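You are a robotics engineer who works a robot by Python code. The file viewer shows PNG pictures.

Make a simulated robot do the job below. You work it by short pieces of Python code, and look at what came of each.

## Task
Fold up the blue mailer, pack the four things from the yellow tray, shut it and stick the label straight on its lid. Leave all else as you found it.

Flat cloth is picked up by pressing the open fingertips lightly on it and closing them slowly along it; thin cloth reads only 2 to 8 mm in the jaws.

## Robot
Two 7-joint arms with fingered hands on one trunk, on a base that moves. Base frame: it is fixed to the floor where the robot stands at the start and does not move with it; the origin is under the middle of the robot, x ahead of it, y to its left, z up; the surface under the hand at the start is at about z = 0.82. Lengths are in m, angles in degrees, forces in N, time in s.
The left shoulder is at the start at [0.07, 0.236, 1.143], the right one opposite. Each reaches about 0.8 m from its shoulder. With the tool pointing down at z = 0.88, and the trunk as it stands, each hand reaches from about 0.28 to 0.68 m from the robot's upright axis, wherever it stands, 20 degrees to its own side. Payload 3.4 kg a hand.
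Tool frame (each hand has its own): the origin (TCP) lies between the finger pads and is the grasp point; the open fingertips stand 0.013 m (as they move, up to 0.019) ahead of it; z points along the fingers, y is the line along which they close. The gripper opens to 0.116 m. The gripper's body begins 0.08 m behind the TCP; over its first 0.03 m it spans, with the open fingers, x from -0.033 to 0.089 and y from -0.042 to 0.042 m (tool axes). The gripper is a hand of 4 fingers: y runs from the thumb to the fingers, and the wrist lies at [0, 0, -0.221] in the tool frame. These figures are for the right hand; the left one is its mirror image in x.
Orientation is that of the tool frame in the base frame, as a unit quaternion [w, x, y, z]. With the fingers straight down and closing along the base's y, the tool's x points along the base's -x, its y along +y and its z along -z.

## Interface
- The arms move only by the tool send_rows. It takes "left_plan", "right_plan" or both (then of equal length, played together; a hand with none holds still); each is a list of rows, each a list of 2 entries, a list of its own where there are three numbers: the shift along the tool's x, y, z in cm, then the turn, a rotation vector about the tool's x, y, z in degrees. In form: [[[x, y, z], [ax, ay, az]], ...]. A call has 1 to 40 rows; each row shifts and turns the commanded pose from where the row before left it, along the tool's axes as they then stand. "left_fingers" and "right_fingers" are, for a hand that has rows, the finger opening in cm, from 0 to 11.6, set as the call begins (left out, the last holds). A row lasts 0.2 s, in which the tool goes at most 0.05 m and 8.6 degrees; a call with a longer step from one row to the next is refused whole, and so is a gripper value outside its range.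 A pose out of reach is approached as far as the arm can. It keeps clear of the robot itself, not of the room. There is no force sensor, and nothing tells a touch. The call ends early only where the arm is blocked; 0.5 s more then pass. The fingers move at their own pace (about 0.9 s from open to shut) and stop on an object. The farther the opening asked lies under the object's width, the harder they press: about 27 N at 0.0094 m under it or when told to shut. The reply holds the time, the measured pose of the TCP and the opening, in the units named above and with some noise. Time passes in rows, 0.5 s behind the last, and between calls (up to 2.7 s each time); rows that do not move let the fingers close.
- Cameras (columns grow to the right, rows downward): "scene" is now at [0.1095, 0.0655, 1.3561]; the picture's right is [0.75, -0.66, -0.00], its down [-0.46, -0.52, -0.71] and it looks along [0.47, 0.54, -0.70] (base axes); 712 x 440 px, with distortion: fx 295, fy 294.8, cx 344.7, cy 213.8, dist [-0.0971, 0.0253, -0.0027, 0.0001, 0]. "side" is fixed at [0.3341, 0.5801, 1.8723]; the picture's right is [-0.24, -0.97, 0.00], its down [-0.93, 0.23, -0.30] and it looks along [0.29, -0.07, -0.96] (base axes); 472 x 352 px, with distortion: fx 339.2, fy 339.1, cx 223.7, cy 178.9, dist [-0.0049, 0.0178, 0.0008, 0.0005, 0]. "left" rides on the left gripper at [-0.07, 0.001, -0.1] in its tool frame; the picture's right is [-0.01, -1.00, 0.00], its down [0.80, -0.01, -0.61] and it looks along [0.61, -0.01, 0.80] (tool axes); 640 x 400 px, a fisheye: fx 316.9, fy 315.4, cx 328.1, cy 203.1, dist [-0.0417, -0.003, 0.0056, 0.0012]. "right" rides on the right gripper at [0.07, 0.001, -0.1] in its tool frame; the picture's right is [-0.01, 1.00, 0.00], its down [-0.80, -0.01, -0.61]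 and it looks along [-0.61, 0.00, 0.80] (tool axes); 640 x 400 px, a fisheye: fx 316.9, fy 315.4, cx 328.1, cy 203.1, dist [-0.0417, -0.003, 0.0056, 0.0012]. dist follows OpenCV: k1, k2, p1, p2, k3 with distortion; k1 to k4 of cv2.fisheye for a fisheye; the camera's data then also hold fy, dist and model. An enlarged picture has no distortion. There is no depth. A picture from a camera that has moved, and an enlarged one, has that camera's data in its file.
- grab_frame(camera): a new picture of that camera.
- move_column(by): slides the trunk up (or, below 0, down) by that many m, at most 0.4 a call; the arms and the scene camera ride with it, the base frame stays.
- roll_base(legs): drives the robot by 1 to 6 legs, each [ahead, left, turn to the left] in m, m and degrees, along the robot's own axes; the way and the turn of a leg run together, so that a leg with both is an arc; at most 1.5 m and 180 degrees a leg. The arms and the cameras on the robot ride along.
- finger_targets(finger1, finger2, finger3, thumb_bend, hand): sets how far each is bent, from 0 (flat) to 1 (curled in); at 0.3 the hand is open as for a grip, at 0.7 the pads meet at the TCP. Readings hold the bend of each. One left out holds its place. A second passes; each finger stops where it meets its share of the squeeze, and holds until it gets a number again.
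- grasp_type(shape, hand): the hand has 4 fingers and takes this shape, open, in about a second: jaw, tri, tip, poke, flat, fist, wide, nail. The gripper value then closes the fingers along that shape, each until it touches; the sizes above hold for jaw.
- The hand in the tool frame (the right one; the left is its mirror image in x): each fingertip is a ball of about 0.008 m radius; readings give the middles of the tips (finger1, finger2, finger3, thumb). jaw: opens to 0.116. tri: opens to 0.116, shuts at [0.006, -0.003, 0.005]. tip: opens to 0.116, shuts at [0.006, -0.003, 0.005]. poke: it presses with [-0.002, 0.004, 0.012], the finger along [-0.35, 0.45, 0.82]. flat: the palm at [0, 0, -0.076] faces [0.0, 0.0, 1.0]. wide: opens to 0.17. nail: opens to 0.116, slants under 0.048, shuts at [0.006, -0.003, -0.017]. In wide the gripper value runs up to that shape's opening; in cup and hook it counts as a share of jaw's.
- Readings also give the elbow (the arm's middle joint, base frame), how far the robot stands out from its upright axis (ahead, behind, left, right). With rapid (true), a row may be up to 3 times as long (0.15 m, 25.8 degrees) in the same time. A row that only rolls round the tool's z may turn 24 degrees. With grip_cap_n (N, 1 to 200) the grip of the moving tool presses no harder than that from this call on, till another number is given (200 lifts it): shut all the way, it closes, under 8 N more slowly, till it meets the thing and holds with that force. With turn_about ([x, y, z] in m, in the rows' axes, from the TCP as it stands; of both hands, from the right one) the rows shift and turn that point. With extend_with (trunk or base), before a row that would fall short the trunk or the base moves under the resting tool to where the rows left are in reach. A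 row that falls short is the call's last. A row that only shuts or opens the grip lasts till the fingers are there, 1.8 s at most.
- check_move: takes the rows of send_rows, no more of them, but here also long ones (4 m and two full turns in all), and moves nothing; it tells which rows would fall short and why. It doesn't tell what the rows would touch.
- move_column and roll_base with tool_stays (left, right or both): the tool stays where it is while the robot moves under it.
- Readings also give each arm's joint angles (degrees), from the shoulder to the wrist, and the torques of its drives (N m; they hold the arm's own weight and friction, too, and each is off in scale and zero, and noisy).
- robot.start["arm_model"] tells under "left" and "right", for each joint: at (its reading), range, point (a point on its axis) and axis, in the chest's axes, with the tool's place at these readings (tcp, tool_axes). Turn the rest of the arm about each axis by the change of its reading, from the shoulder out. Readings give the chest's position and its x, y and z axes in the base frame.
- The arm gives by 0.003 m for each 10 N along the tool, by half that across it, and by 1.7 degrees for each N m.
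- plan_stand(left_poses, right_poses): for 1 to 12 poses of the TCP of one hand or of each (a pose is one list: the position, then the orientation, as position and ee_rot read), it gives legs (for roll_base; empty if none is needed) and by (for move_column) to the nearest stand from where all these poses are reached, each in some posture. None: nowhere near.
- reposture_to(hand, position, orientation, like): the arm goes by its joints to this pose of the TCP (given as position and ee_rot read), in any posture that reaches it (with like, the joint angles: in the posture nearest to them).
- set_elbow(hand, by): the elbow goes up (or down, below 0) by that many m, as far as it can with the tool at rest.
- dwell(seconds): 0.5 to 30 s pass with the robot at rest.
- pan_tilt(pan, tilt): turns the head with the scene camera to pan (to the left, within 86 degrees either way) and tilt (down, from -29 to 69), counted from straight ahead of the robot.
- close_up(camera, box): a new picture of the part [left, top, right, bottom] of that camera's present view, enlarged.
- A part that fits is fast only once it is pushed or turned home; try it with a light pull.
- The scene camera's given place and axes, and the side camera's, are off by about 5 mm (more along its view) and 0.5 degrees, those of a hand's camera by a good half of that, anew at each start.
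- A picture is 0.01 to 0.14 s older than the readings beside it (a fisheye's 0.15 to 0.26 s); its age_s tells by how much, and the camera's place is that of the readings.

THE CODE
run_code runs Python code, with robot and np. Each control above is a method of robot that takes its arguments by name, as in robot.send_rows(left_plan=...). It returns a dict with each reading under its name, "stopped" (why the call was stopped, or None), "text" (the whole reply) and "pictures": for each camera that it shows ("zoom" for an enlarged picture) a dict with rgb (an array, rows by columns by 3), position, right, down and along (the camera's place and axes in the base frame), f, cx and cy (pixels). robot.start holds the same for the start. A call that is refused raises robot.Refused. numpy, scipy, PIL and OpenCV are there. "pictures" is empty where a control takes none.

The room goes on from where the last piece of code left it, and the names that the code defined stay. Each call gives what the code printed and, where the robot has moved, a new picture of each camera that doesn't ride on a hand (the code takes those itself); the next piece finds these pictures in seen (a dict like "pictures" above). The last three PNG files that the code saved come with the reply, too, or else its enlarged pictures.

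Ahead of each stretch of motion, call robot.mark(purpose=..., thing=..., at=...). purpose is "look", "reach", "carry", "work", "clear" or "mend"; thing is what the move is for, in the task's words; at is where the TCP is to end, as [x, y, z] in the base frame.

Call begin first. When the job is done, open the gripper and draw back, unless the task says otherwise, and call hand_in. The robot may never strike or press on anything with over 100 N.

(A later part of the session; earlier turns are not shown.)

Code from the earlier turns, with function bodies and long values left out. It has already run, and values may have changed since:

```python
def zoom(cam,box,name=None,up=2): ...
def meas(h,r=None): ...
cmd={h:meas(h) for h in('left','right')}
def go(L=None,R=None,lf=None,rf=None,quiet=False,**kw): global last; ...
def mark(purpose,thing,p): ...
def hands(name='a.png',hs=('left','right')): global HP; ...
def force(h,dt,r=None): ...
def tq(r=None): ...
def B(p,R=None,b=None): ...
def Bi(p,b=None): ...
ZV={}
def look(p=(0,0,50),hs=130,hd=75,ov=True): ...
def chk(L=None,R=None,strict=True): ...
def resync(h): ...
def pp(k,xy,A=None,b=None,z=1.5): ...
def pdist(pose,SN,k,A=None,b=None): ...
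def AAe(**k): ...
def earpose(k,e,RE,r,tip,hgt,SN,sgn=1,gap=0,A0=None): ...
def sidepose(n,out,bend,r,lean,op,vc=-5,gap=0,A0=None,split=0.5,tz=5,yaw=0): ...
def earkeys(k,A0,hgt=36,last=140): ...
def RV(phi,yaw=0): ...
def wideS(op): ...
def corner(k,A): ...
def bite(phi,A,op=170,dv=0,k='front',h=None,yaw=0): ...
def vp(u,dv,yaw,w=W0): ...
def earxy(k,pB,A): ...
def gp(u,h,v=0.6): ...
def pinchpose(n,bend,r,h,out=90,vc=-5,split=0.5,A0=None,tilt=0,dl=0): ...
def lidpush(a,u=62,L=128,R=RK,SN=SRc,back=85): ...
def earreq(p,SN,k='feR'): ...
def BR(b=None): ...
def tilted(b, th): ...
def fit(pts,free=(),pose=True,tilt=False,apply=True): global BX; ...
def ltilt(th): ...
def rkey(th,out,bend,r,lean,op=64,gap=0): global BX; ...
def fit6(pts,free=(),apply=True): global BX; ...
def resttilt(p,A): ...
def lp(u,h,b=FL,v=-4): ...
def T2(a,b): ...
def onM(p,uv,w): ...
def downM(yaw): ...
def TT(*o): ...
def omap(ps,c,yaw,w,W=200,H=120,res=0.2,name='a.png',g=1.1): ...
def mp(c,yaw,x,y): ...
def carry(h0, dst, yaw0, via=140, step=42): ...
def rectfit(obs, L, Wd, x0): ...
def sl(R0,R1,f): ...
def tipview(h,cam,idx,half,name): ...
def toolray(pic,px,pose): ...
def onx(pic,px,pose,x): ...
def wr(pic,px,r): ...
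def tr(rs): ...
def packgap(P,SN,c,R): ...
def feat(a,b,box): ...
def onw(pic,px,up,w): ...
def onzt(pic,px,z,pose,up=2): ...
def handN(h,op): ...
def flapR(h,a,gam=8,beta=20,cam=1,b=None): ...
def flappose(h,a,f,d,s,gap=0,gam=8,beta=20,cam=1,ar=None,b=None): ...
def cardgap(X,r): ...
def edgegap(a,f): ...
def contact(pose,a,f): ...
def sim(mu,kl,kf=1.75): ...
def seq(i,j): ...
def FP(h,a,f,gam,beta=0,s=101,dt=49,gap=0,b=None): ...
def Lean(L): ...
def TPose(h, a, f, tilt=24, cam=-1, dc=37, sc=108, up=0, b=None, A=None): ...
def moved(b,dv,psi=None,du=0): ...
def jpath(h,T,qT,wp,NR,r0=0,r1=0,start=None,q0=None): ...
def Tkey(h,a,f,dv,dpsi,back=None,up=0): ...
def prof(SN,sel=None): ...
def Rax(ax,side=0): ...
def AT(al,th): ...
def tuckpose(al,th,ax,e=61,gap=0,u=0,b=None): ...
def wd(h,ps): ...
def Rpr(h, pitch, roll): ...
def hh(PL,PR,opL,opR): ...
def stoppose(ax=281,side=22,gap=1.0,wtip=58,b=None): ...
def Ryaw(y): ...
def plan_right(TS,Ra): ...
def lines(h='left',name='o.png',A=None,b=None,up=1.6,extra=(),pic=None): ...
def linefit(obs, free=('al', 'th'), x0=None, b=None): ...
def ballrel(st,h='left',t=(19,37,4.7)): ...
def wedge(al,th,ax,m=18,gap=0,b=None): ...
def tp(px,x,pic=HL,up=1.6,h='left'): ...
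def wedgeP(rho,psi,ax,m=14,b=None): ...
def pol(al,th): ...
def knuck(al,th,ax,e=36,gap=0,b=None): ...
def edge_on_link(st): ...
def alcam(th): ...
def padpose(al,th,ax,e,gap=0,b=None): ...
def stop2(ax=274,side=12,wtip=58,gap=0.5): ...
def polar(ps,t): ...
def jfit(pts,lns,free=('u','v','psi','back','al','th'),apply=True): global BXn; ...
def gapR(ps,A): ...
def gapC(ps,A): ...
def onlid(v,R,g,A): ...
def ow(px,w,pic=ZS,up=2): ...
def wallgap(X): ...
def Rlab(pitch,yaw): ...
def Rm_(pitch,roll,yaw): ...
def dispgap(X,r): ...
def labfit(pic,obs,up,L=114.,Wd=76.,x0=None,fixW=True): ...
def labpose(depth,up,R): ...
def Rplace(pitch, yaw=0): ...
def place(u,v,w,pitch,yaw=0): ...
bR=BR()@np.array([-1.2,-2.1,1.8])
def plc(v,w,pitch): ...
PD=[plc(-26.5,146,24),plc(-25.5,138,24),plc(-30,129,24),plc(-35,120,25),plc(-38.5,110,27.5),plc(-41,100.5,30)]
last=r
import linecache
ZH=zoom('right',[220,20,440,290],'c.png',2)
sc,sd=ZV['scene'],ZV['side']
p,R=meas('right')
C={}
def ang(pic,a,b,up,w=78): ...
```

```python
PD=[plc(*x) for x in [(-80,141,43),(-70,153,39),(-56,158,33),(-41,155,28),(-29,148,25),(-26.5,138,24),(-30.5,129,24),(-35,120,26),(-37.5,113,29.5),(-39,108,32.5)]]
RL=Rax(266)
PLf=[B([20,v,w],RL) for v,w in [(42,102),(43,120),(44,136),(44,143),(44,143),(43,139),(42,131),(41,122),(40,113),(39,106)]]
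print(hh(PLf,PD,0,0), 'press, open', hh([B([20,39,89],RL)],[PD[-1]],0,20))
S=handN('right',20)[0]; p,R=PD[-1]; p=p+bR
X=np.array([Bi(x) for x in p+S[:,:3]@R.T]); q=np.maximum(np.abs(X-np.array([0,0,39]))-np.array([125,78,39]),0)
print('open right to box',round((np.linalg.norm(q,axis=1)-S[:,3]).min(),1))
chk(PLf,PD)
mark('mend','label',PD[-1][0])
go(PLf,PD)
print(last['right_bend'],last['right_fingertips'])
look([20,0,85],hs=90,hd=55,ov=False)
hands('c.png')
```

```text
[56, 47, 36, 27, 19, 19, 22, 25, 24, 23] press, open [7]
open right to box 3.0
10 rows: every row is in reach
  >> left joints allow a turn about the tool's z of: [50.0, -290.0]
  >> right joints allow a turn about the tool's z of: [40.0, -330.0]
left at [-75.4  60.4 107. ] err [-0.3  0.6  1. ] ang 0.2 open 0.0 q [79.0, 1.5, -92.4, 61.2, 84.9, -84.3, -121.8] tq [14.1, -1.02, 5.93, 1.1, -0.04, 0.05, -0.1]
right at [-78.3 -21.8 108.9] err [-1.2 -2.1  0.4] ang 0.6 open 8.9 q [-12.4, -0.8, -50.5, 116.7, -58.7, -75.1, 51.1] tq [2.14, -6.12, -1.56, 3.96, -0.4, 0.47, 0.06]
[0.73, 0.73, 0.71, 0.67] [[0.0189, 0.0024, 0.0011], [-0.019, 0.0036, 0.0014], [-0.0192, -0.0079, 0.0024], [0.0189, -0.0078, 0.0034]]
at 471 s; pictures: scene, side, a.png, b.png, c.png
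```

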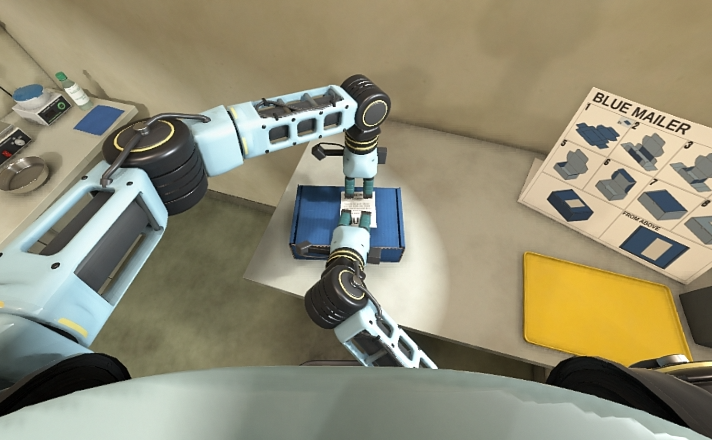

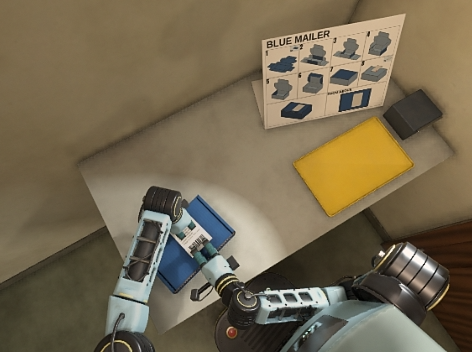

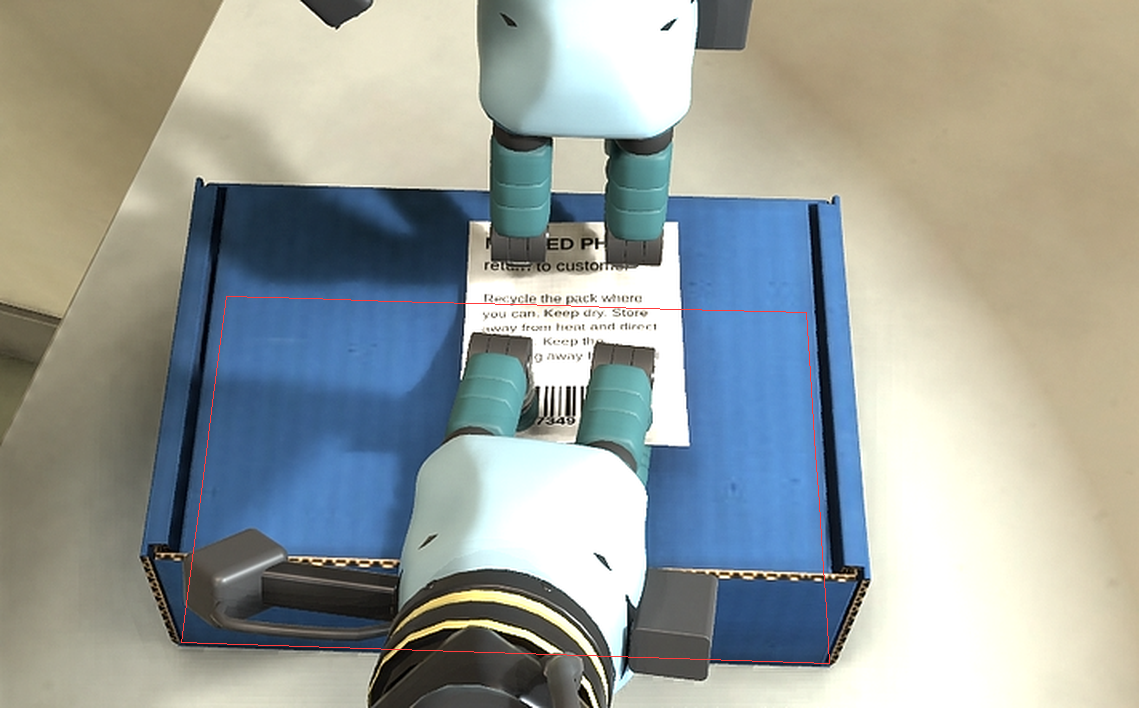

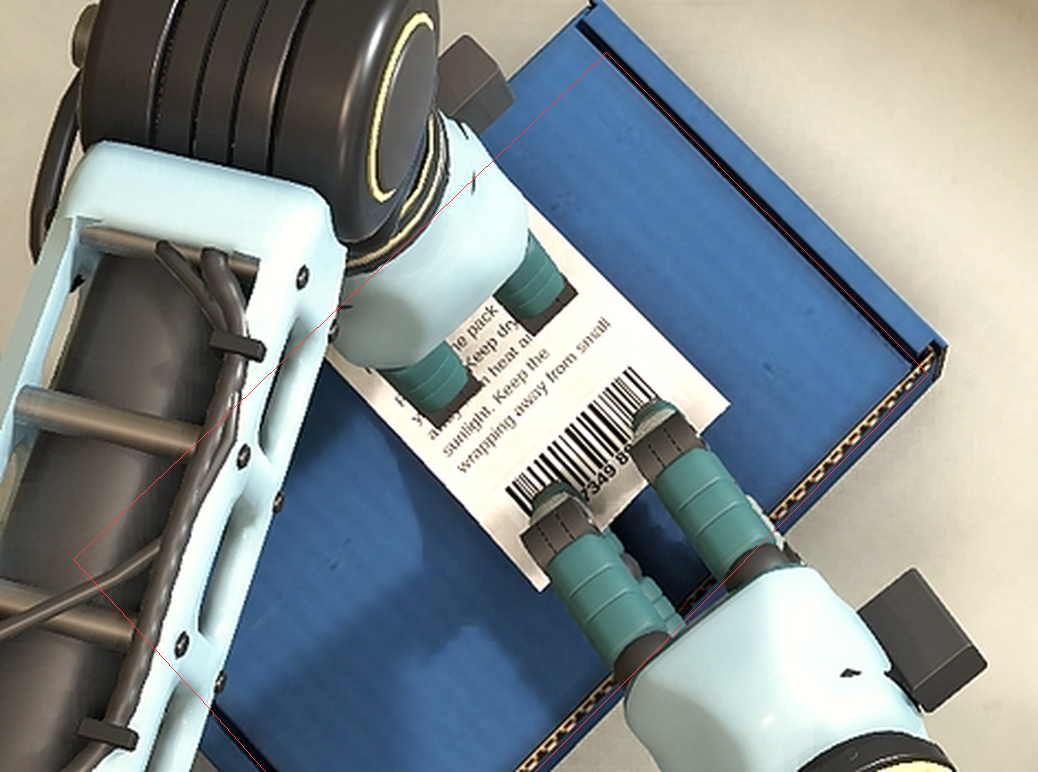

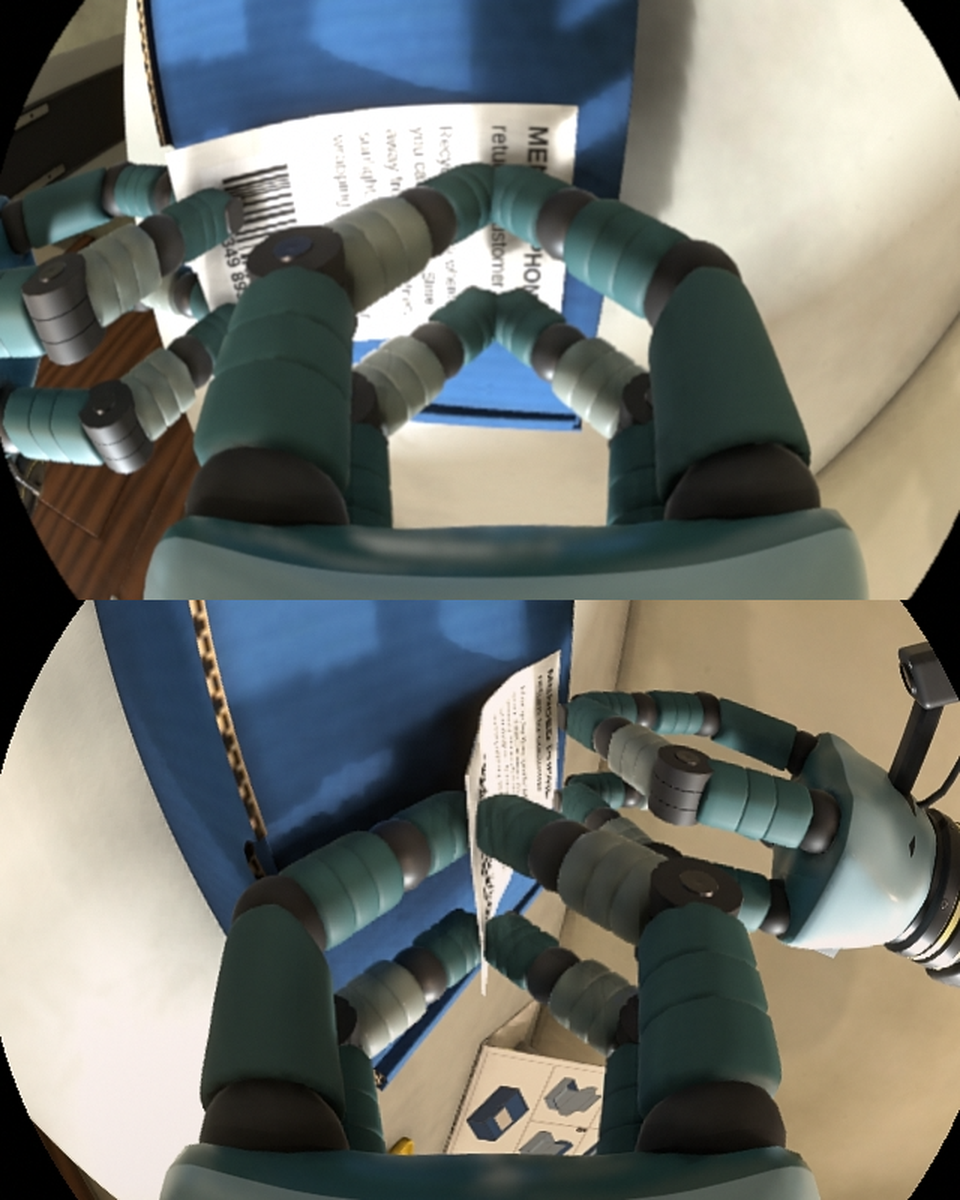

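```python
sc,sd=ZV['scene'],ZV['side']
print('label far',ang(sc,(470,222),(678,222),1.6),'lid back',ang(sc,(226,184),(810,200),1.6))
X,e=TT((sc,(690,446),1.6),(sd,(729,406),2.2)); print('NR',np.round(Bi(X),1),e)
print('NL',np.round(Bi(onw(sd,(540,590),2.2,X[2]-2)),1))
print('left edge',ang(sd,(540,590),(329,347),2.2,95),'right edge',ang(sd,(729,406),(530,206),2.2,95))
print(np.round(Bi(onw(sd,(329,347),2.2,81)),1),np.round(Bi(onw(sd,(530,206),2.2,81)),1))
Z1=zoom('scene',[325,180,395,235],'a.png',2)
Z2=zoom('left',[230,30,450,130],'b.png',2)
Z3=zoom('right',[290,10,410,160],'c.png',1)
```

```text
label far (array([-17.4,  61.2]), array([59.1, 63.8]), np.float64(1.95)) lid back (array([-109. ,   75.6]), array([108.2,  75.6]), np.float64(-0.01))
NR [ 57.5 -50.  112.9] [0. 0.]
NL [-17.2 -48.9 110.9]
left edge (array([-17.4, -47.1]), array([-13.4,  48.6]), np.float64(87.57)) right edge (array([ 58.7, -48. ]), array([58.1, 37.2]), np.float64(90.4))
[-13.5  51.6  81. ] [59. 40. 81.]
at 471 s; pictures: a.png, b.png, c.png
```

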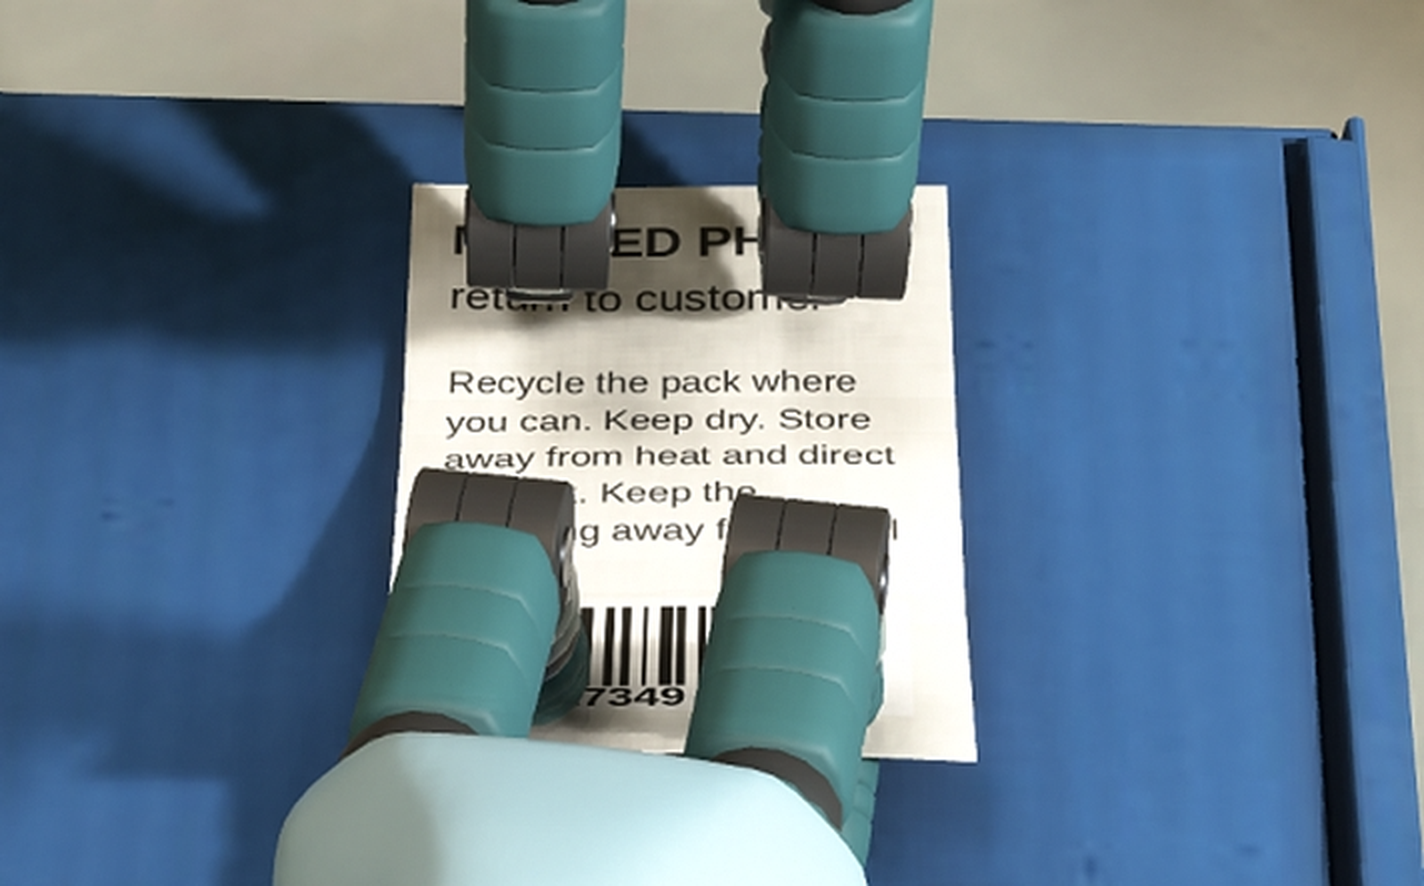

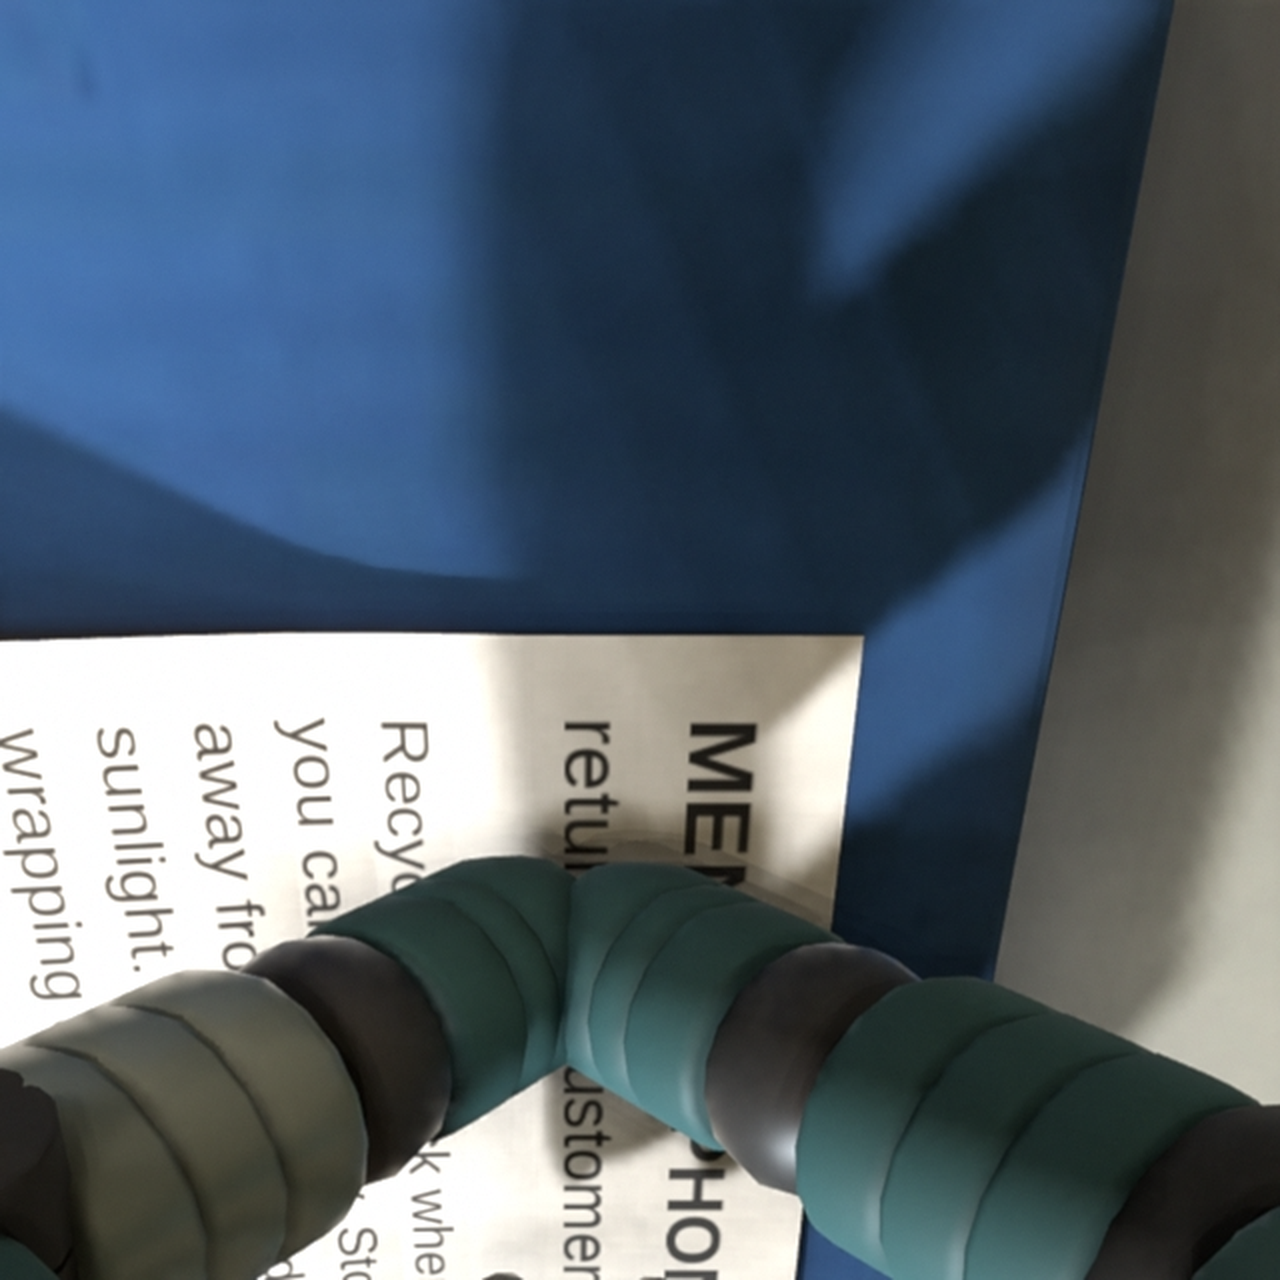

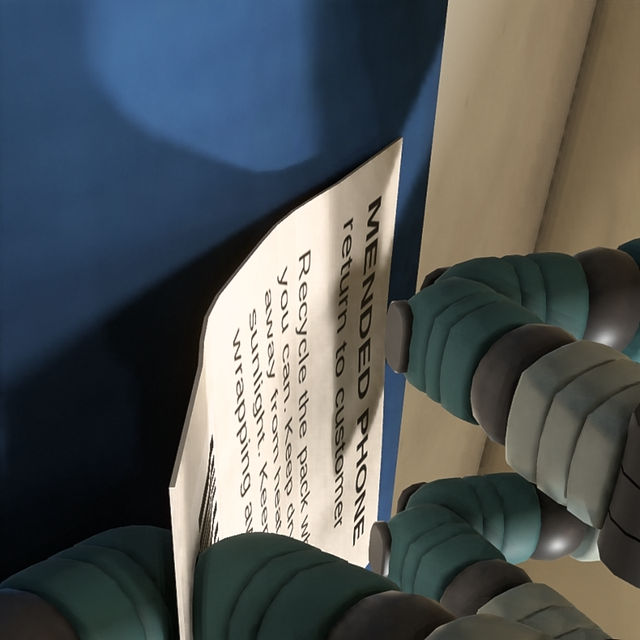

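```python
for w in (76,78):
    print(w,'label left',ang(Z2,(380,632),(862,636),2,w),'label far',ang(Z2,(862,636),(799,1260),2,w),'lid back',ang(Z2,(1172,2),(995,972),2,w))
print('scene: far',ang(Z1,(414,184),(946,186),2),'left',ang(Z1,(405,330),(414,184),2),'right',ang(Z1,(953,330),(946,186),2),'lid back',ang(Z1,(2,92),(1330,129),2),'lid right',ang(Z1,(1328,880),(1284,142),2))
for nm,obs in (('FL',[(Z1,(414,184),2),(Z2,(862,636),2),(Z3,(403,138),1)]),):
    X,e=TT(*obs); print(nm,np.round(Bi(X),1),e)
```

```text
76 label left (array([-20.,  23.]), array([-20.5,  60.8]), np.float64(90.72)) label far (array([-20.5,  60.8]), array([38.4, 61.7]), np.float64(0.86)) lid back (array([-57.8,  75.5]), array([ 6.8, 75.8]), np.float64(0.28))
78 label left (array([-20.5,  23.4]), array([-21. ,  60.6]), np.float64(90.72)) label far (array([-21. ,  60.6]), array([37. , 61.5]), np.float64(0.86)) lid back (array([-57.7,  75. ]), array([ 6. , 75.3]), np.float64(0.28))
scene: far (array([-22.1,  61.7]), array([53.3, 63.8]), np.float64(1.55)) left (array([-22.4,  36.6]), array([-22.1,  61.7]), np.float64(89.3)) right (array([53.8, 39. ]), array([53.3, 63.8]), np.float64(90.99)) lid back (array([-81.8,  76.2]), array([108.4,  75.6]), np.float64(-0.18)) lid right (array([100.3, -45.8]), array([101.7,  73.1]), np.float64(89.32))
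FL [-19.6  59.6  80.1] [2.4 2.  4.4]
at 471 s; pictures: none, as the robot has not moved
```

```python
t0=tq()
PLf=[B([20,v,w],RL) for v,w in [(40.5,98),(41,93),(41,90),(41,87.5),(41,87.5)]]
mark('work','label',PLf[-1][0])
go(L=PLf)
print('F left',force('left',tq()['left']-t0['left']),np.round(Bi(meas('left')[0]),1))
Z3=zoom('right',[240,10,420,250],'a.png',1)
mark('clear','label',cmd['right'][0])
go(R=[cmd['right']],rf=20)
print(last['time_s'],last['right_bend'],last['right_fingertips'])
last=robot.dwell(seconds=1.0)
print(last['time_s'],last['right_bend'],last['right_fingertips'])
print('F left',force('left',tq()['left']-t0['left']))
Z3=zoom('right',[240,10,420,250],'b.png',2)
Z2=zoom('left',[60,40,440,280],'c.png',2)
```

```text
>> left joints allow a turn about the tool's z of: [40.0, -300.0]
left at [-75.4  61.8  92.2] err [-0.4  0.1  4.7] ang 0.2 open 0.0 q [77.6, 0.2, -92.9, 58.3, 84.0, -83.2, -123.3] tq [8.23, -1.36, 2.13, -0.13, -0.33, 0.5, -0.1]
right at [-78.2 -21.9 108.8] err [-1.2 -2.2  0.3] ang 0.6 open 8.5 q [-12.3, -0.8, -50.3, 116.5, -58.5, -74.9, 51.2] tq [1.89, -5.51, -1.98, 4.51, -0.24, 0.45, -0.05]
F left [-1.1 -1.3 15.1] [19.6 41.  92.2]
  >> right joints allow a turn about the tool's z of: [40.0, -330.0]
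left at [-75.4  61.8  92.2] err [-0.4  0.1  4.7] ang 0.2 open 0.0 q [77.6, 0.2, -92.9, 58.3, 84.1, -83.2, -123.3] tq [8.31, -1.33, 2.56, 0.15, -0.3, 0.47, -0.09]
right at [-78.2 -22.  109. ] err [-1.1 -2.3  0.5] ang 0.6 open 18.6 q [-12.3, -0.9, -50.4, 116.5, -58.6, -75.0, 51.1] tq [1.43, -6.03, -1.83, 4.17, -0.26, 0.44, -0.01]
474.0 [0.71, 0.7, 0.66, 0.63] [[0.0196, 0.0082, 0.0007], [-0.0198, 0.0084, 0.0009], [-0.0191, -0.0145, 0.0034], [0.0185, -0.0149, 0.0024]]
475.0 [0.71, 0.7, 0.66, 0.63] [[0.0196, 0.0082, 0.0007], [-0.0198, 0.0084, 0.0009], [-0.0188, -0.0151, 0.0038], [0.0185, -0.0149, 0.0024]]
F left [-1.  -1.3 14.1]
at 475 s; pictures: scene, side, a.png, b.png, c.png
```

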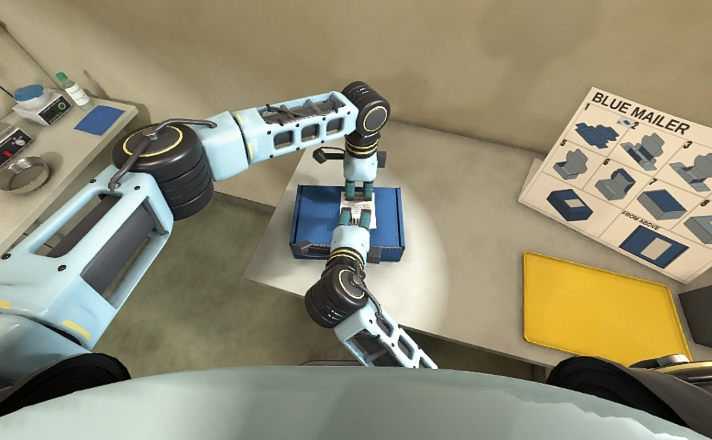

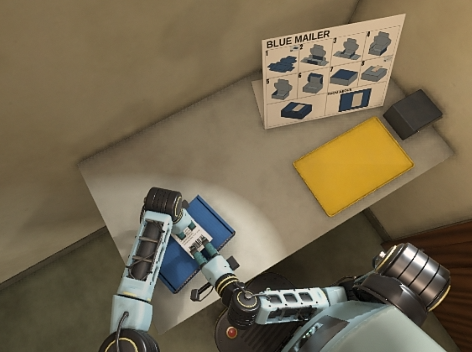

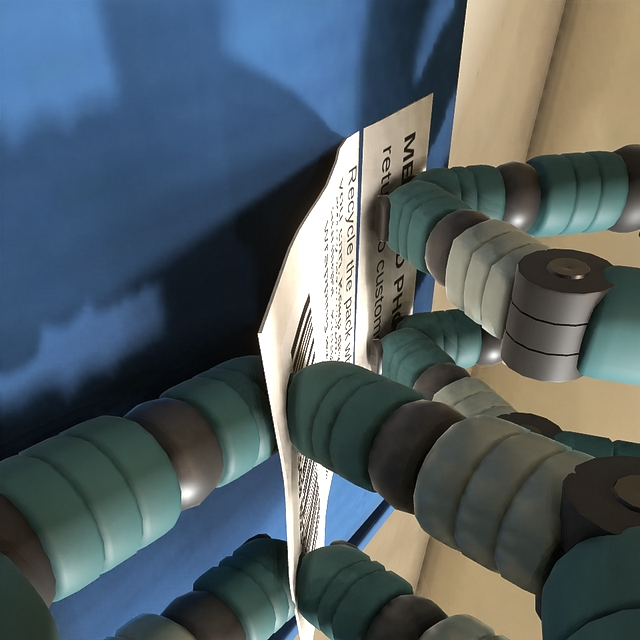

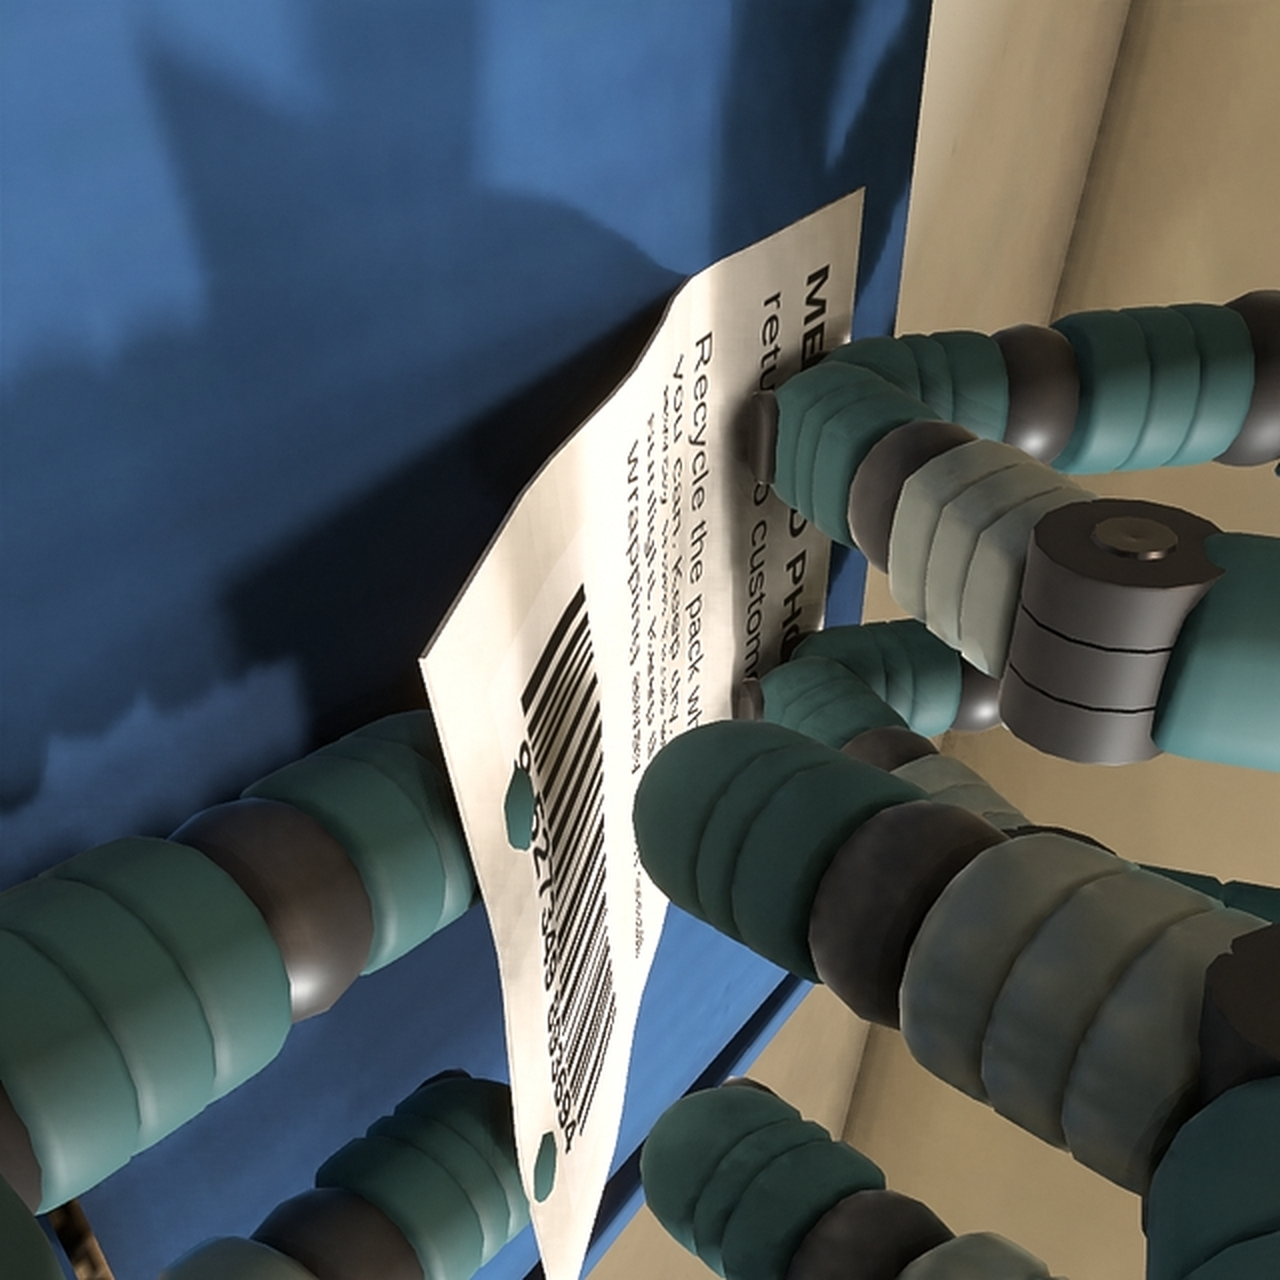

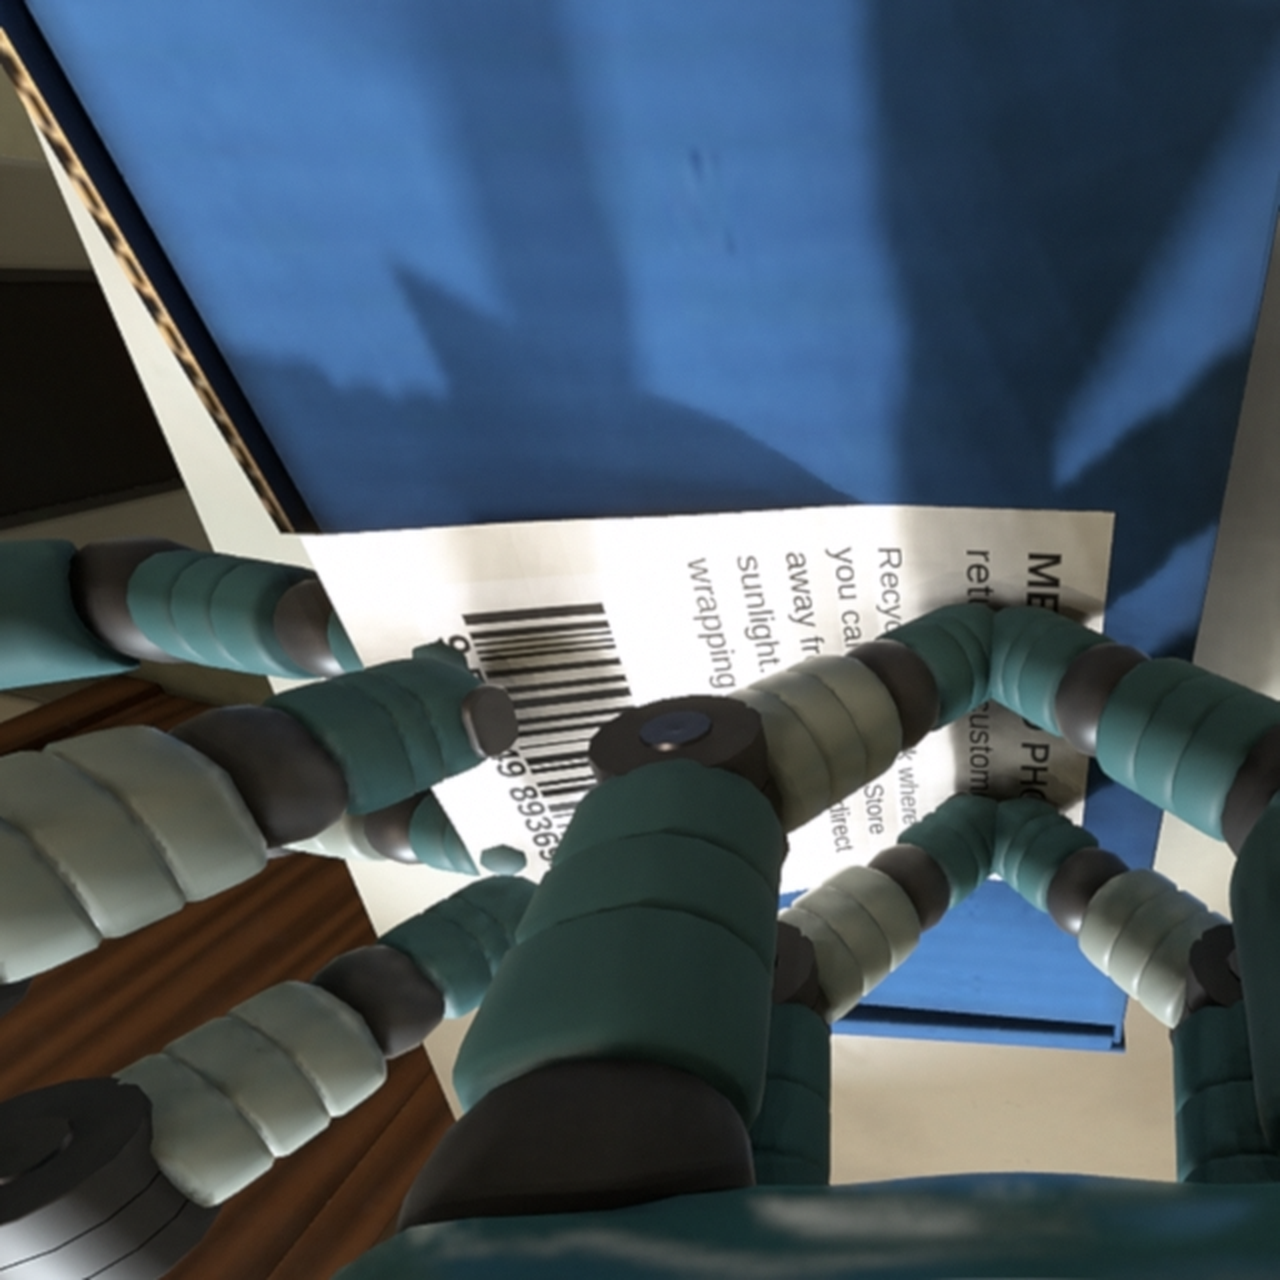

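```python
p0,R0=cmd['right']; pt=np.array([0,-7,3.]); P0=p0+R0@pt
def peel(dv,dw,pitch):
    R=plc(0,0,pitch)[1]; return (P0+BR()@np.array([0,dv,dw])-R@pt,R)
PR=[peel(-3,0,34.5),peel(-6,0,36.5),peel(-10,0,39)]
pl=meas('left')
print(hh([pl]*4,[cmd['right']]+PR,0,14)); chk(R=PR)
t2=tq()
mark('clear','label',PR[-1][0])
go(R=PR)
print('F right',force('right',tq()['right']-t2['right']),'F left',force('left',tq()['left']-t0['left']),last['right_fingertips'])
Z3=zoom('right',[240,10,420,250],'b.png',2)
Z2=zoom('left',[60,40,440,280],'c.png',2)
```

```text
[14, 16, 19, 23]
3 rows: every row is in reach
  >> right joints allow a turn about the tool's z of: [20.0, -320.0]
left at [-75.1  61.6  92.2] err [-0.1 -0.2  4.7] ang 0.2 open 0.0 q [77.6, 0.2, -92.8, 58.5, 84.1, -83.3, -123.1] tq [8.42, -0.5, 2.09, -0.27, -0.73, 0.83, -0.15]
right at [-78.3 -29.9 110.1] err [-0.9 -1.1  1.8] ang 0.7 open 19.6 q [-12.6, -3.6, -49.1, 118.3, -54.5, -79.6, 44.6] tq [0.22, -6.81, -3.84, 4.26, 0.0, -0.01, 0.05]
F right [ 1.5  6.4 -1.7] F left [-1.5 -3.4 16.1] [[0.0196, 0.0082, 0.0007], [-0.0198, 0.0084, 0.0009], [-0.0192, -0.0136, 0.004], [0.0185, -0.0149, 0.0024]]
at 476 s; pictures: scene, side, b.png, c.png
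```

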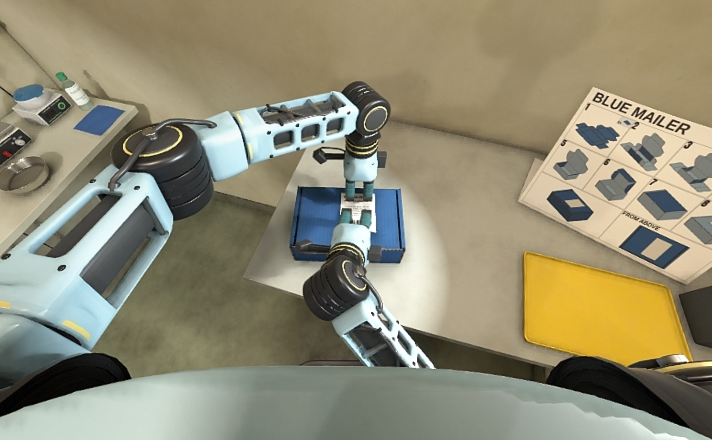

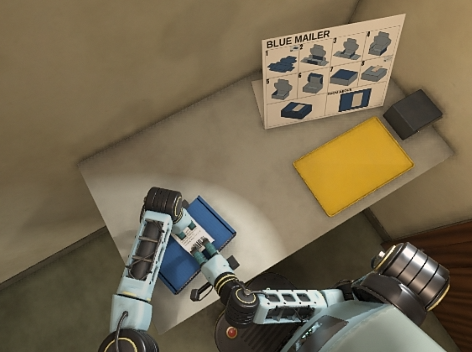

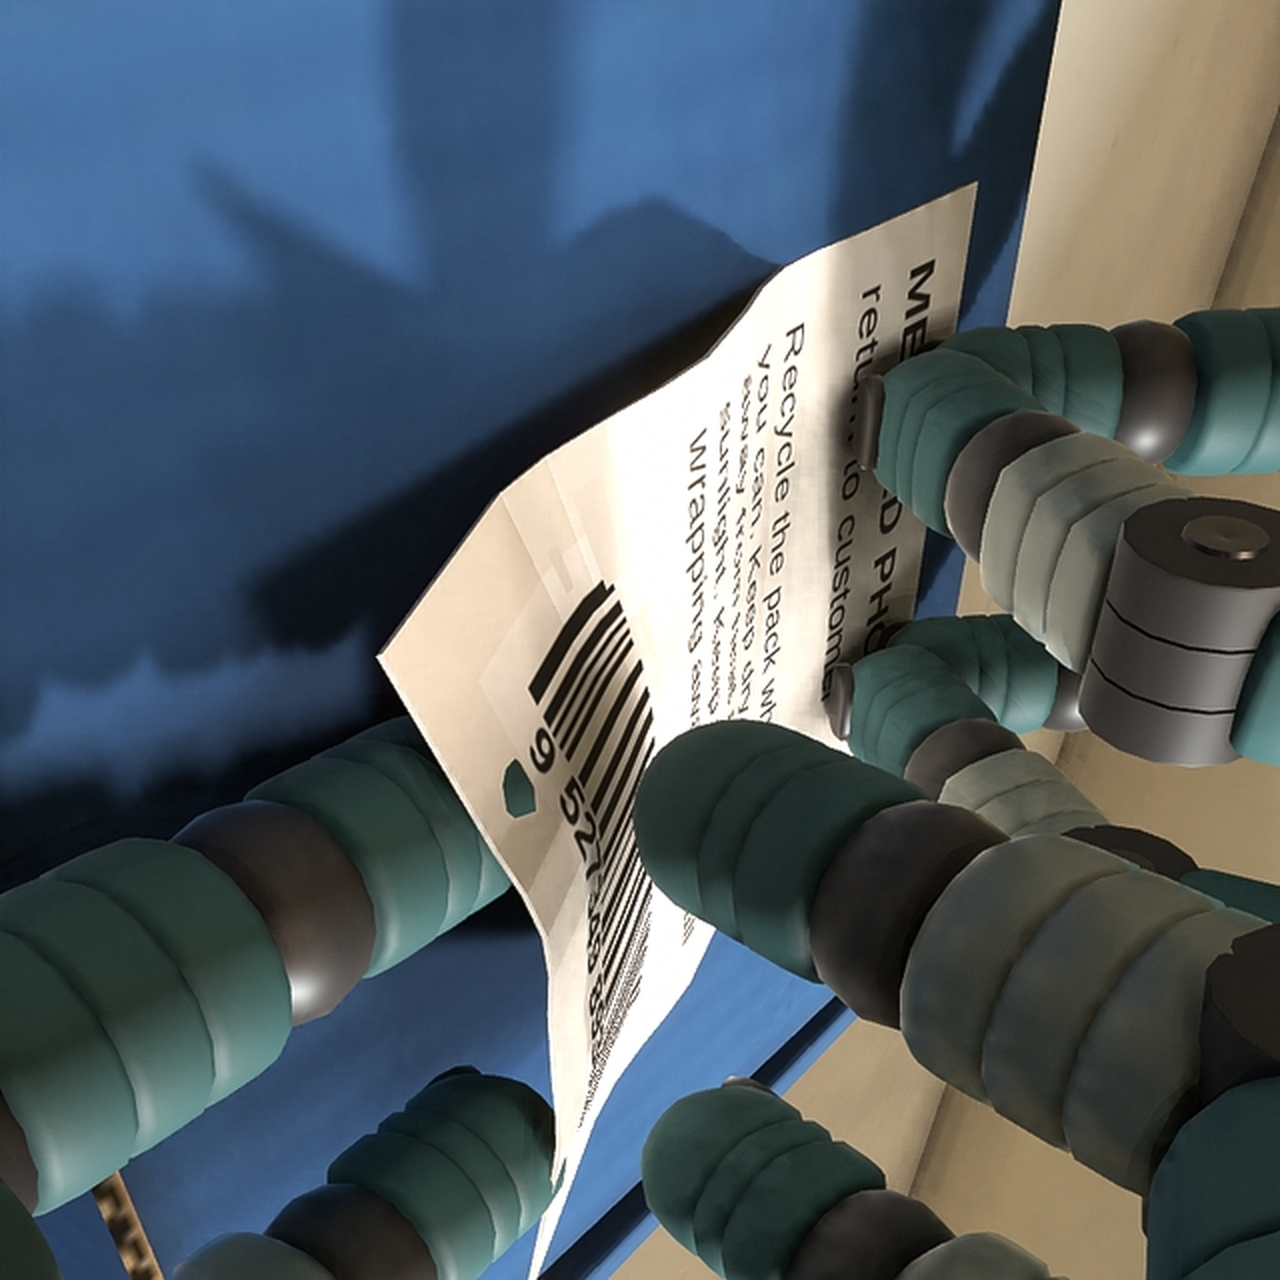

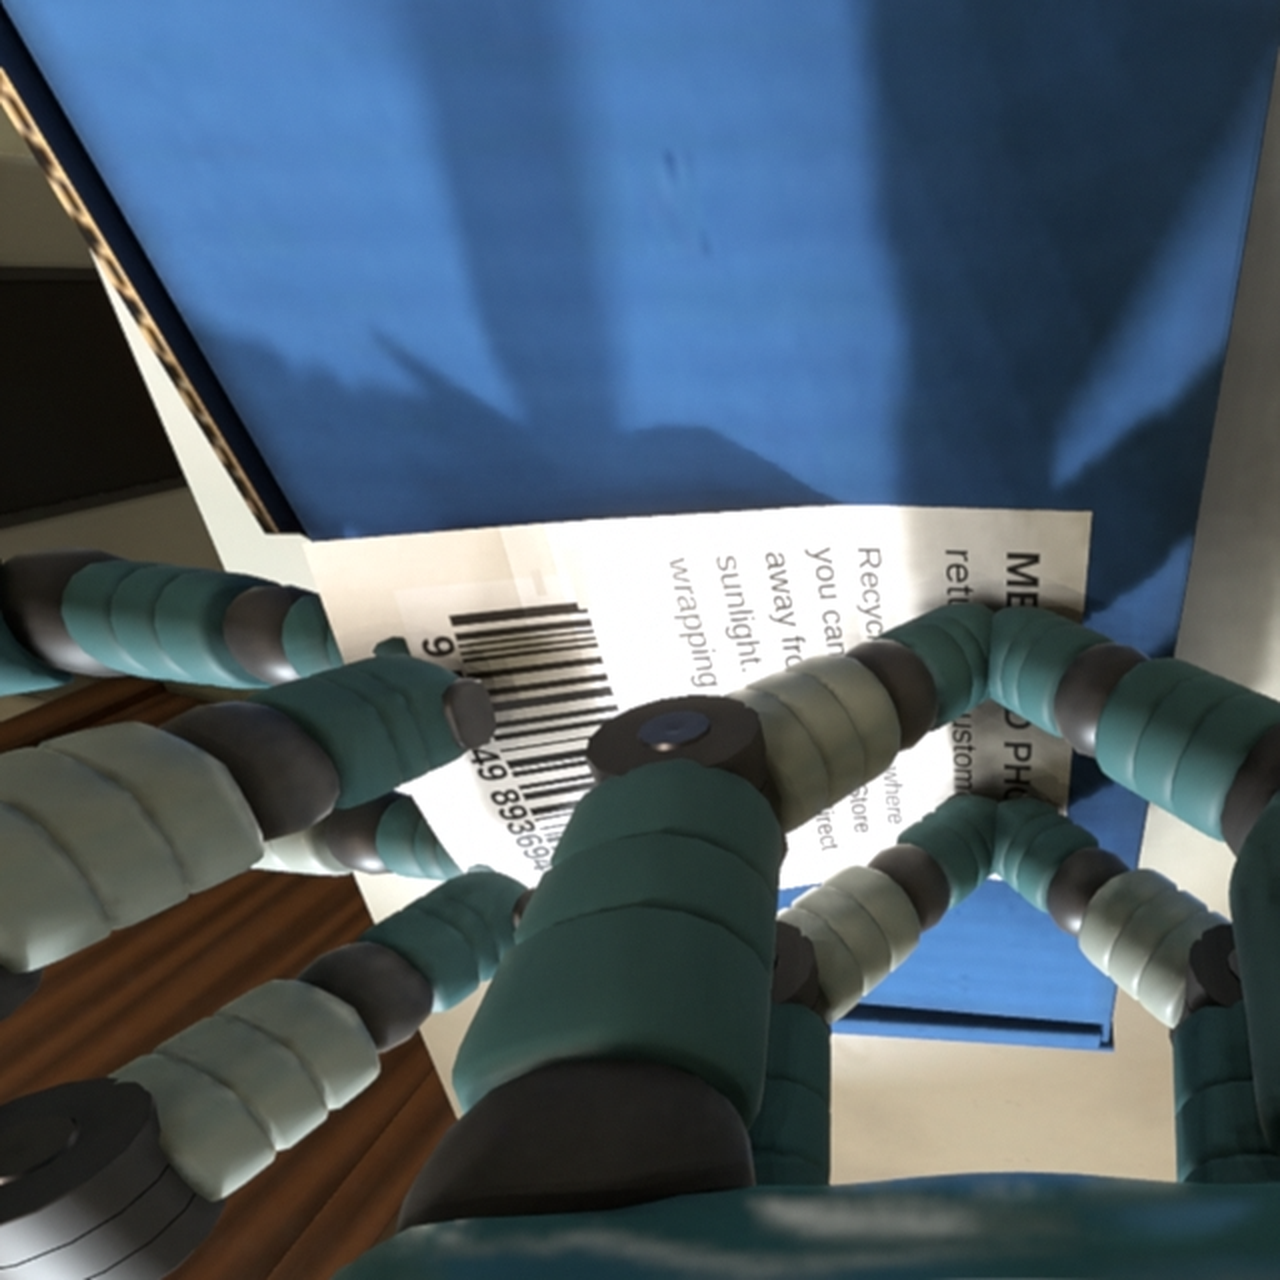

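```python
PR=[peel(-12,0,42),peel(-14.5,0,45),peel(-17,0,48),peel(-20,0,51)]
pl=meas('left')
PLf=[B([20,40.5,86],RL)]*4
print(hh([pl]*4,PR,0,14)); chk(PLf,PR)
mark('clear','label',PR[-1][0])
go(PLf,PR)
print('F right',force('right',tq()['right']-t2['right']),'F left',force('left',tq()['left']-t0['left']),last['right_fingertips'])
Z3=zoom('right',[240,10,420,250],'b.png',2)
Z2=zoom('left',[60,40,440,280],'c.png',2)
```

```text
[25, 27, 28, 30]
4 rows: every row is in reach
  >> left joints allow a turn about the tool's z of: [40.0, -300.0]
  >> right joints allow a turn about the tool's z of: [0.0, -320.0]
left at [-75.1  61.5  92.2] err [-0.   0.2  6.2] ang 0.3 open 0.0 q [77.5, 0.0, -92.9, 57.9, 84.0, -83.1, -123.4] tq [6.04, -1.1, 1.03, 0.22, -0.35, 0.52, -0.12]
right at [-78.2 -39.5 108.4] err [-0.5 -2.1  0.7] ang 0.6 open 20.7 q [-7.4, -6.7, -47.2, 119.5, -43.5, -92.9, 37.1] tq [3.38, -5.87, -1.46, 3.98, -0.15, 0.47, -0.01]
F right [ 0.7 -1.8  1.8] F left [-1.2 -1.  19.6] [[0.0186, 0.0173, 0.005], [-0.0183, 0.0175, 0.0055], [-0.0186, -0.0181, 0.0053], [0.0188, -0.0175, 0.0044]]
at 478 s; pictures: scene, side, b.png, c.png
```

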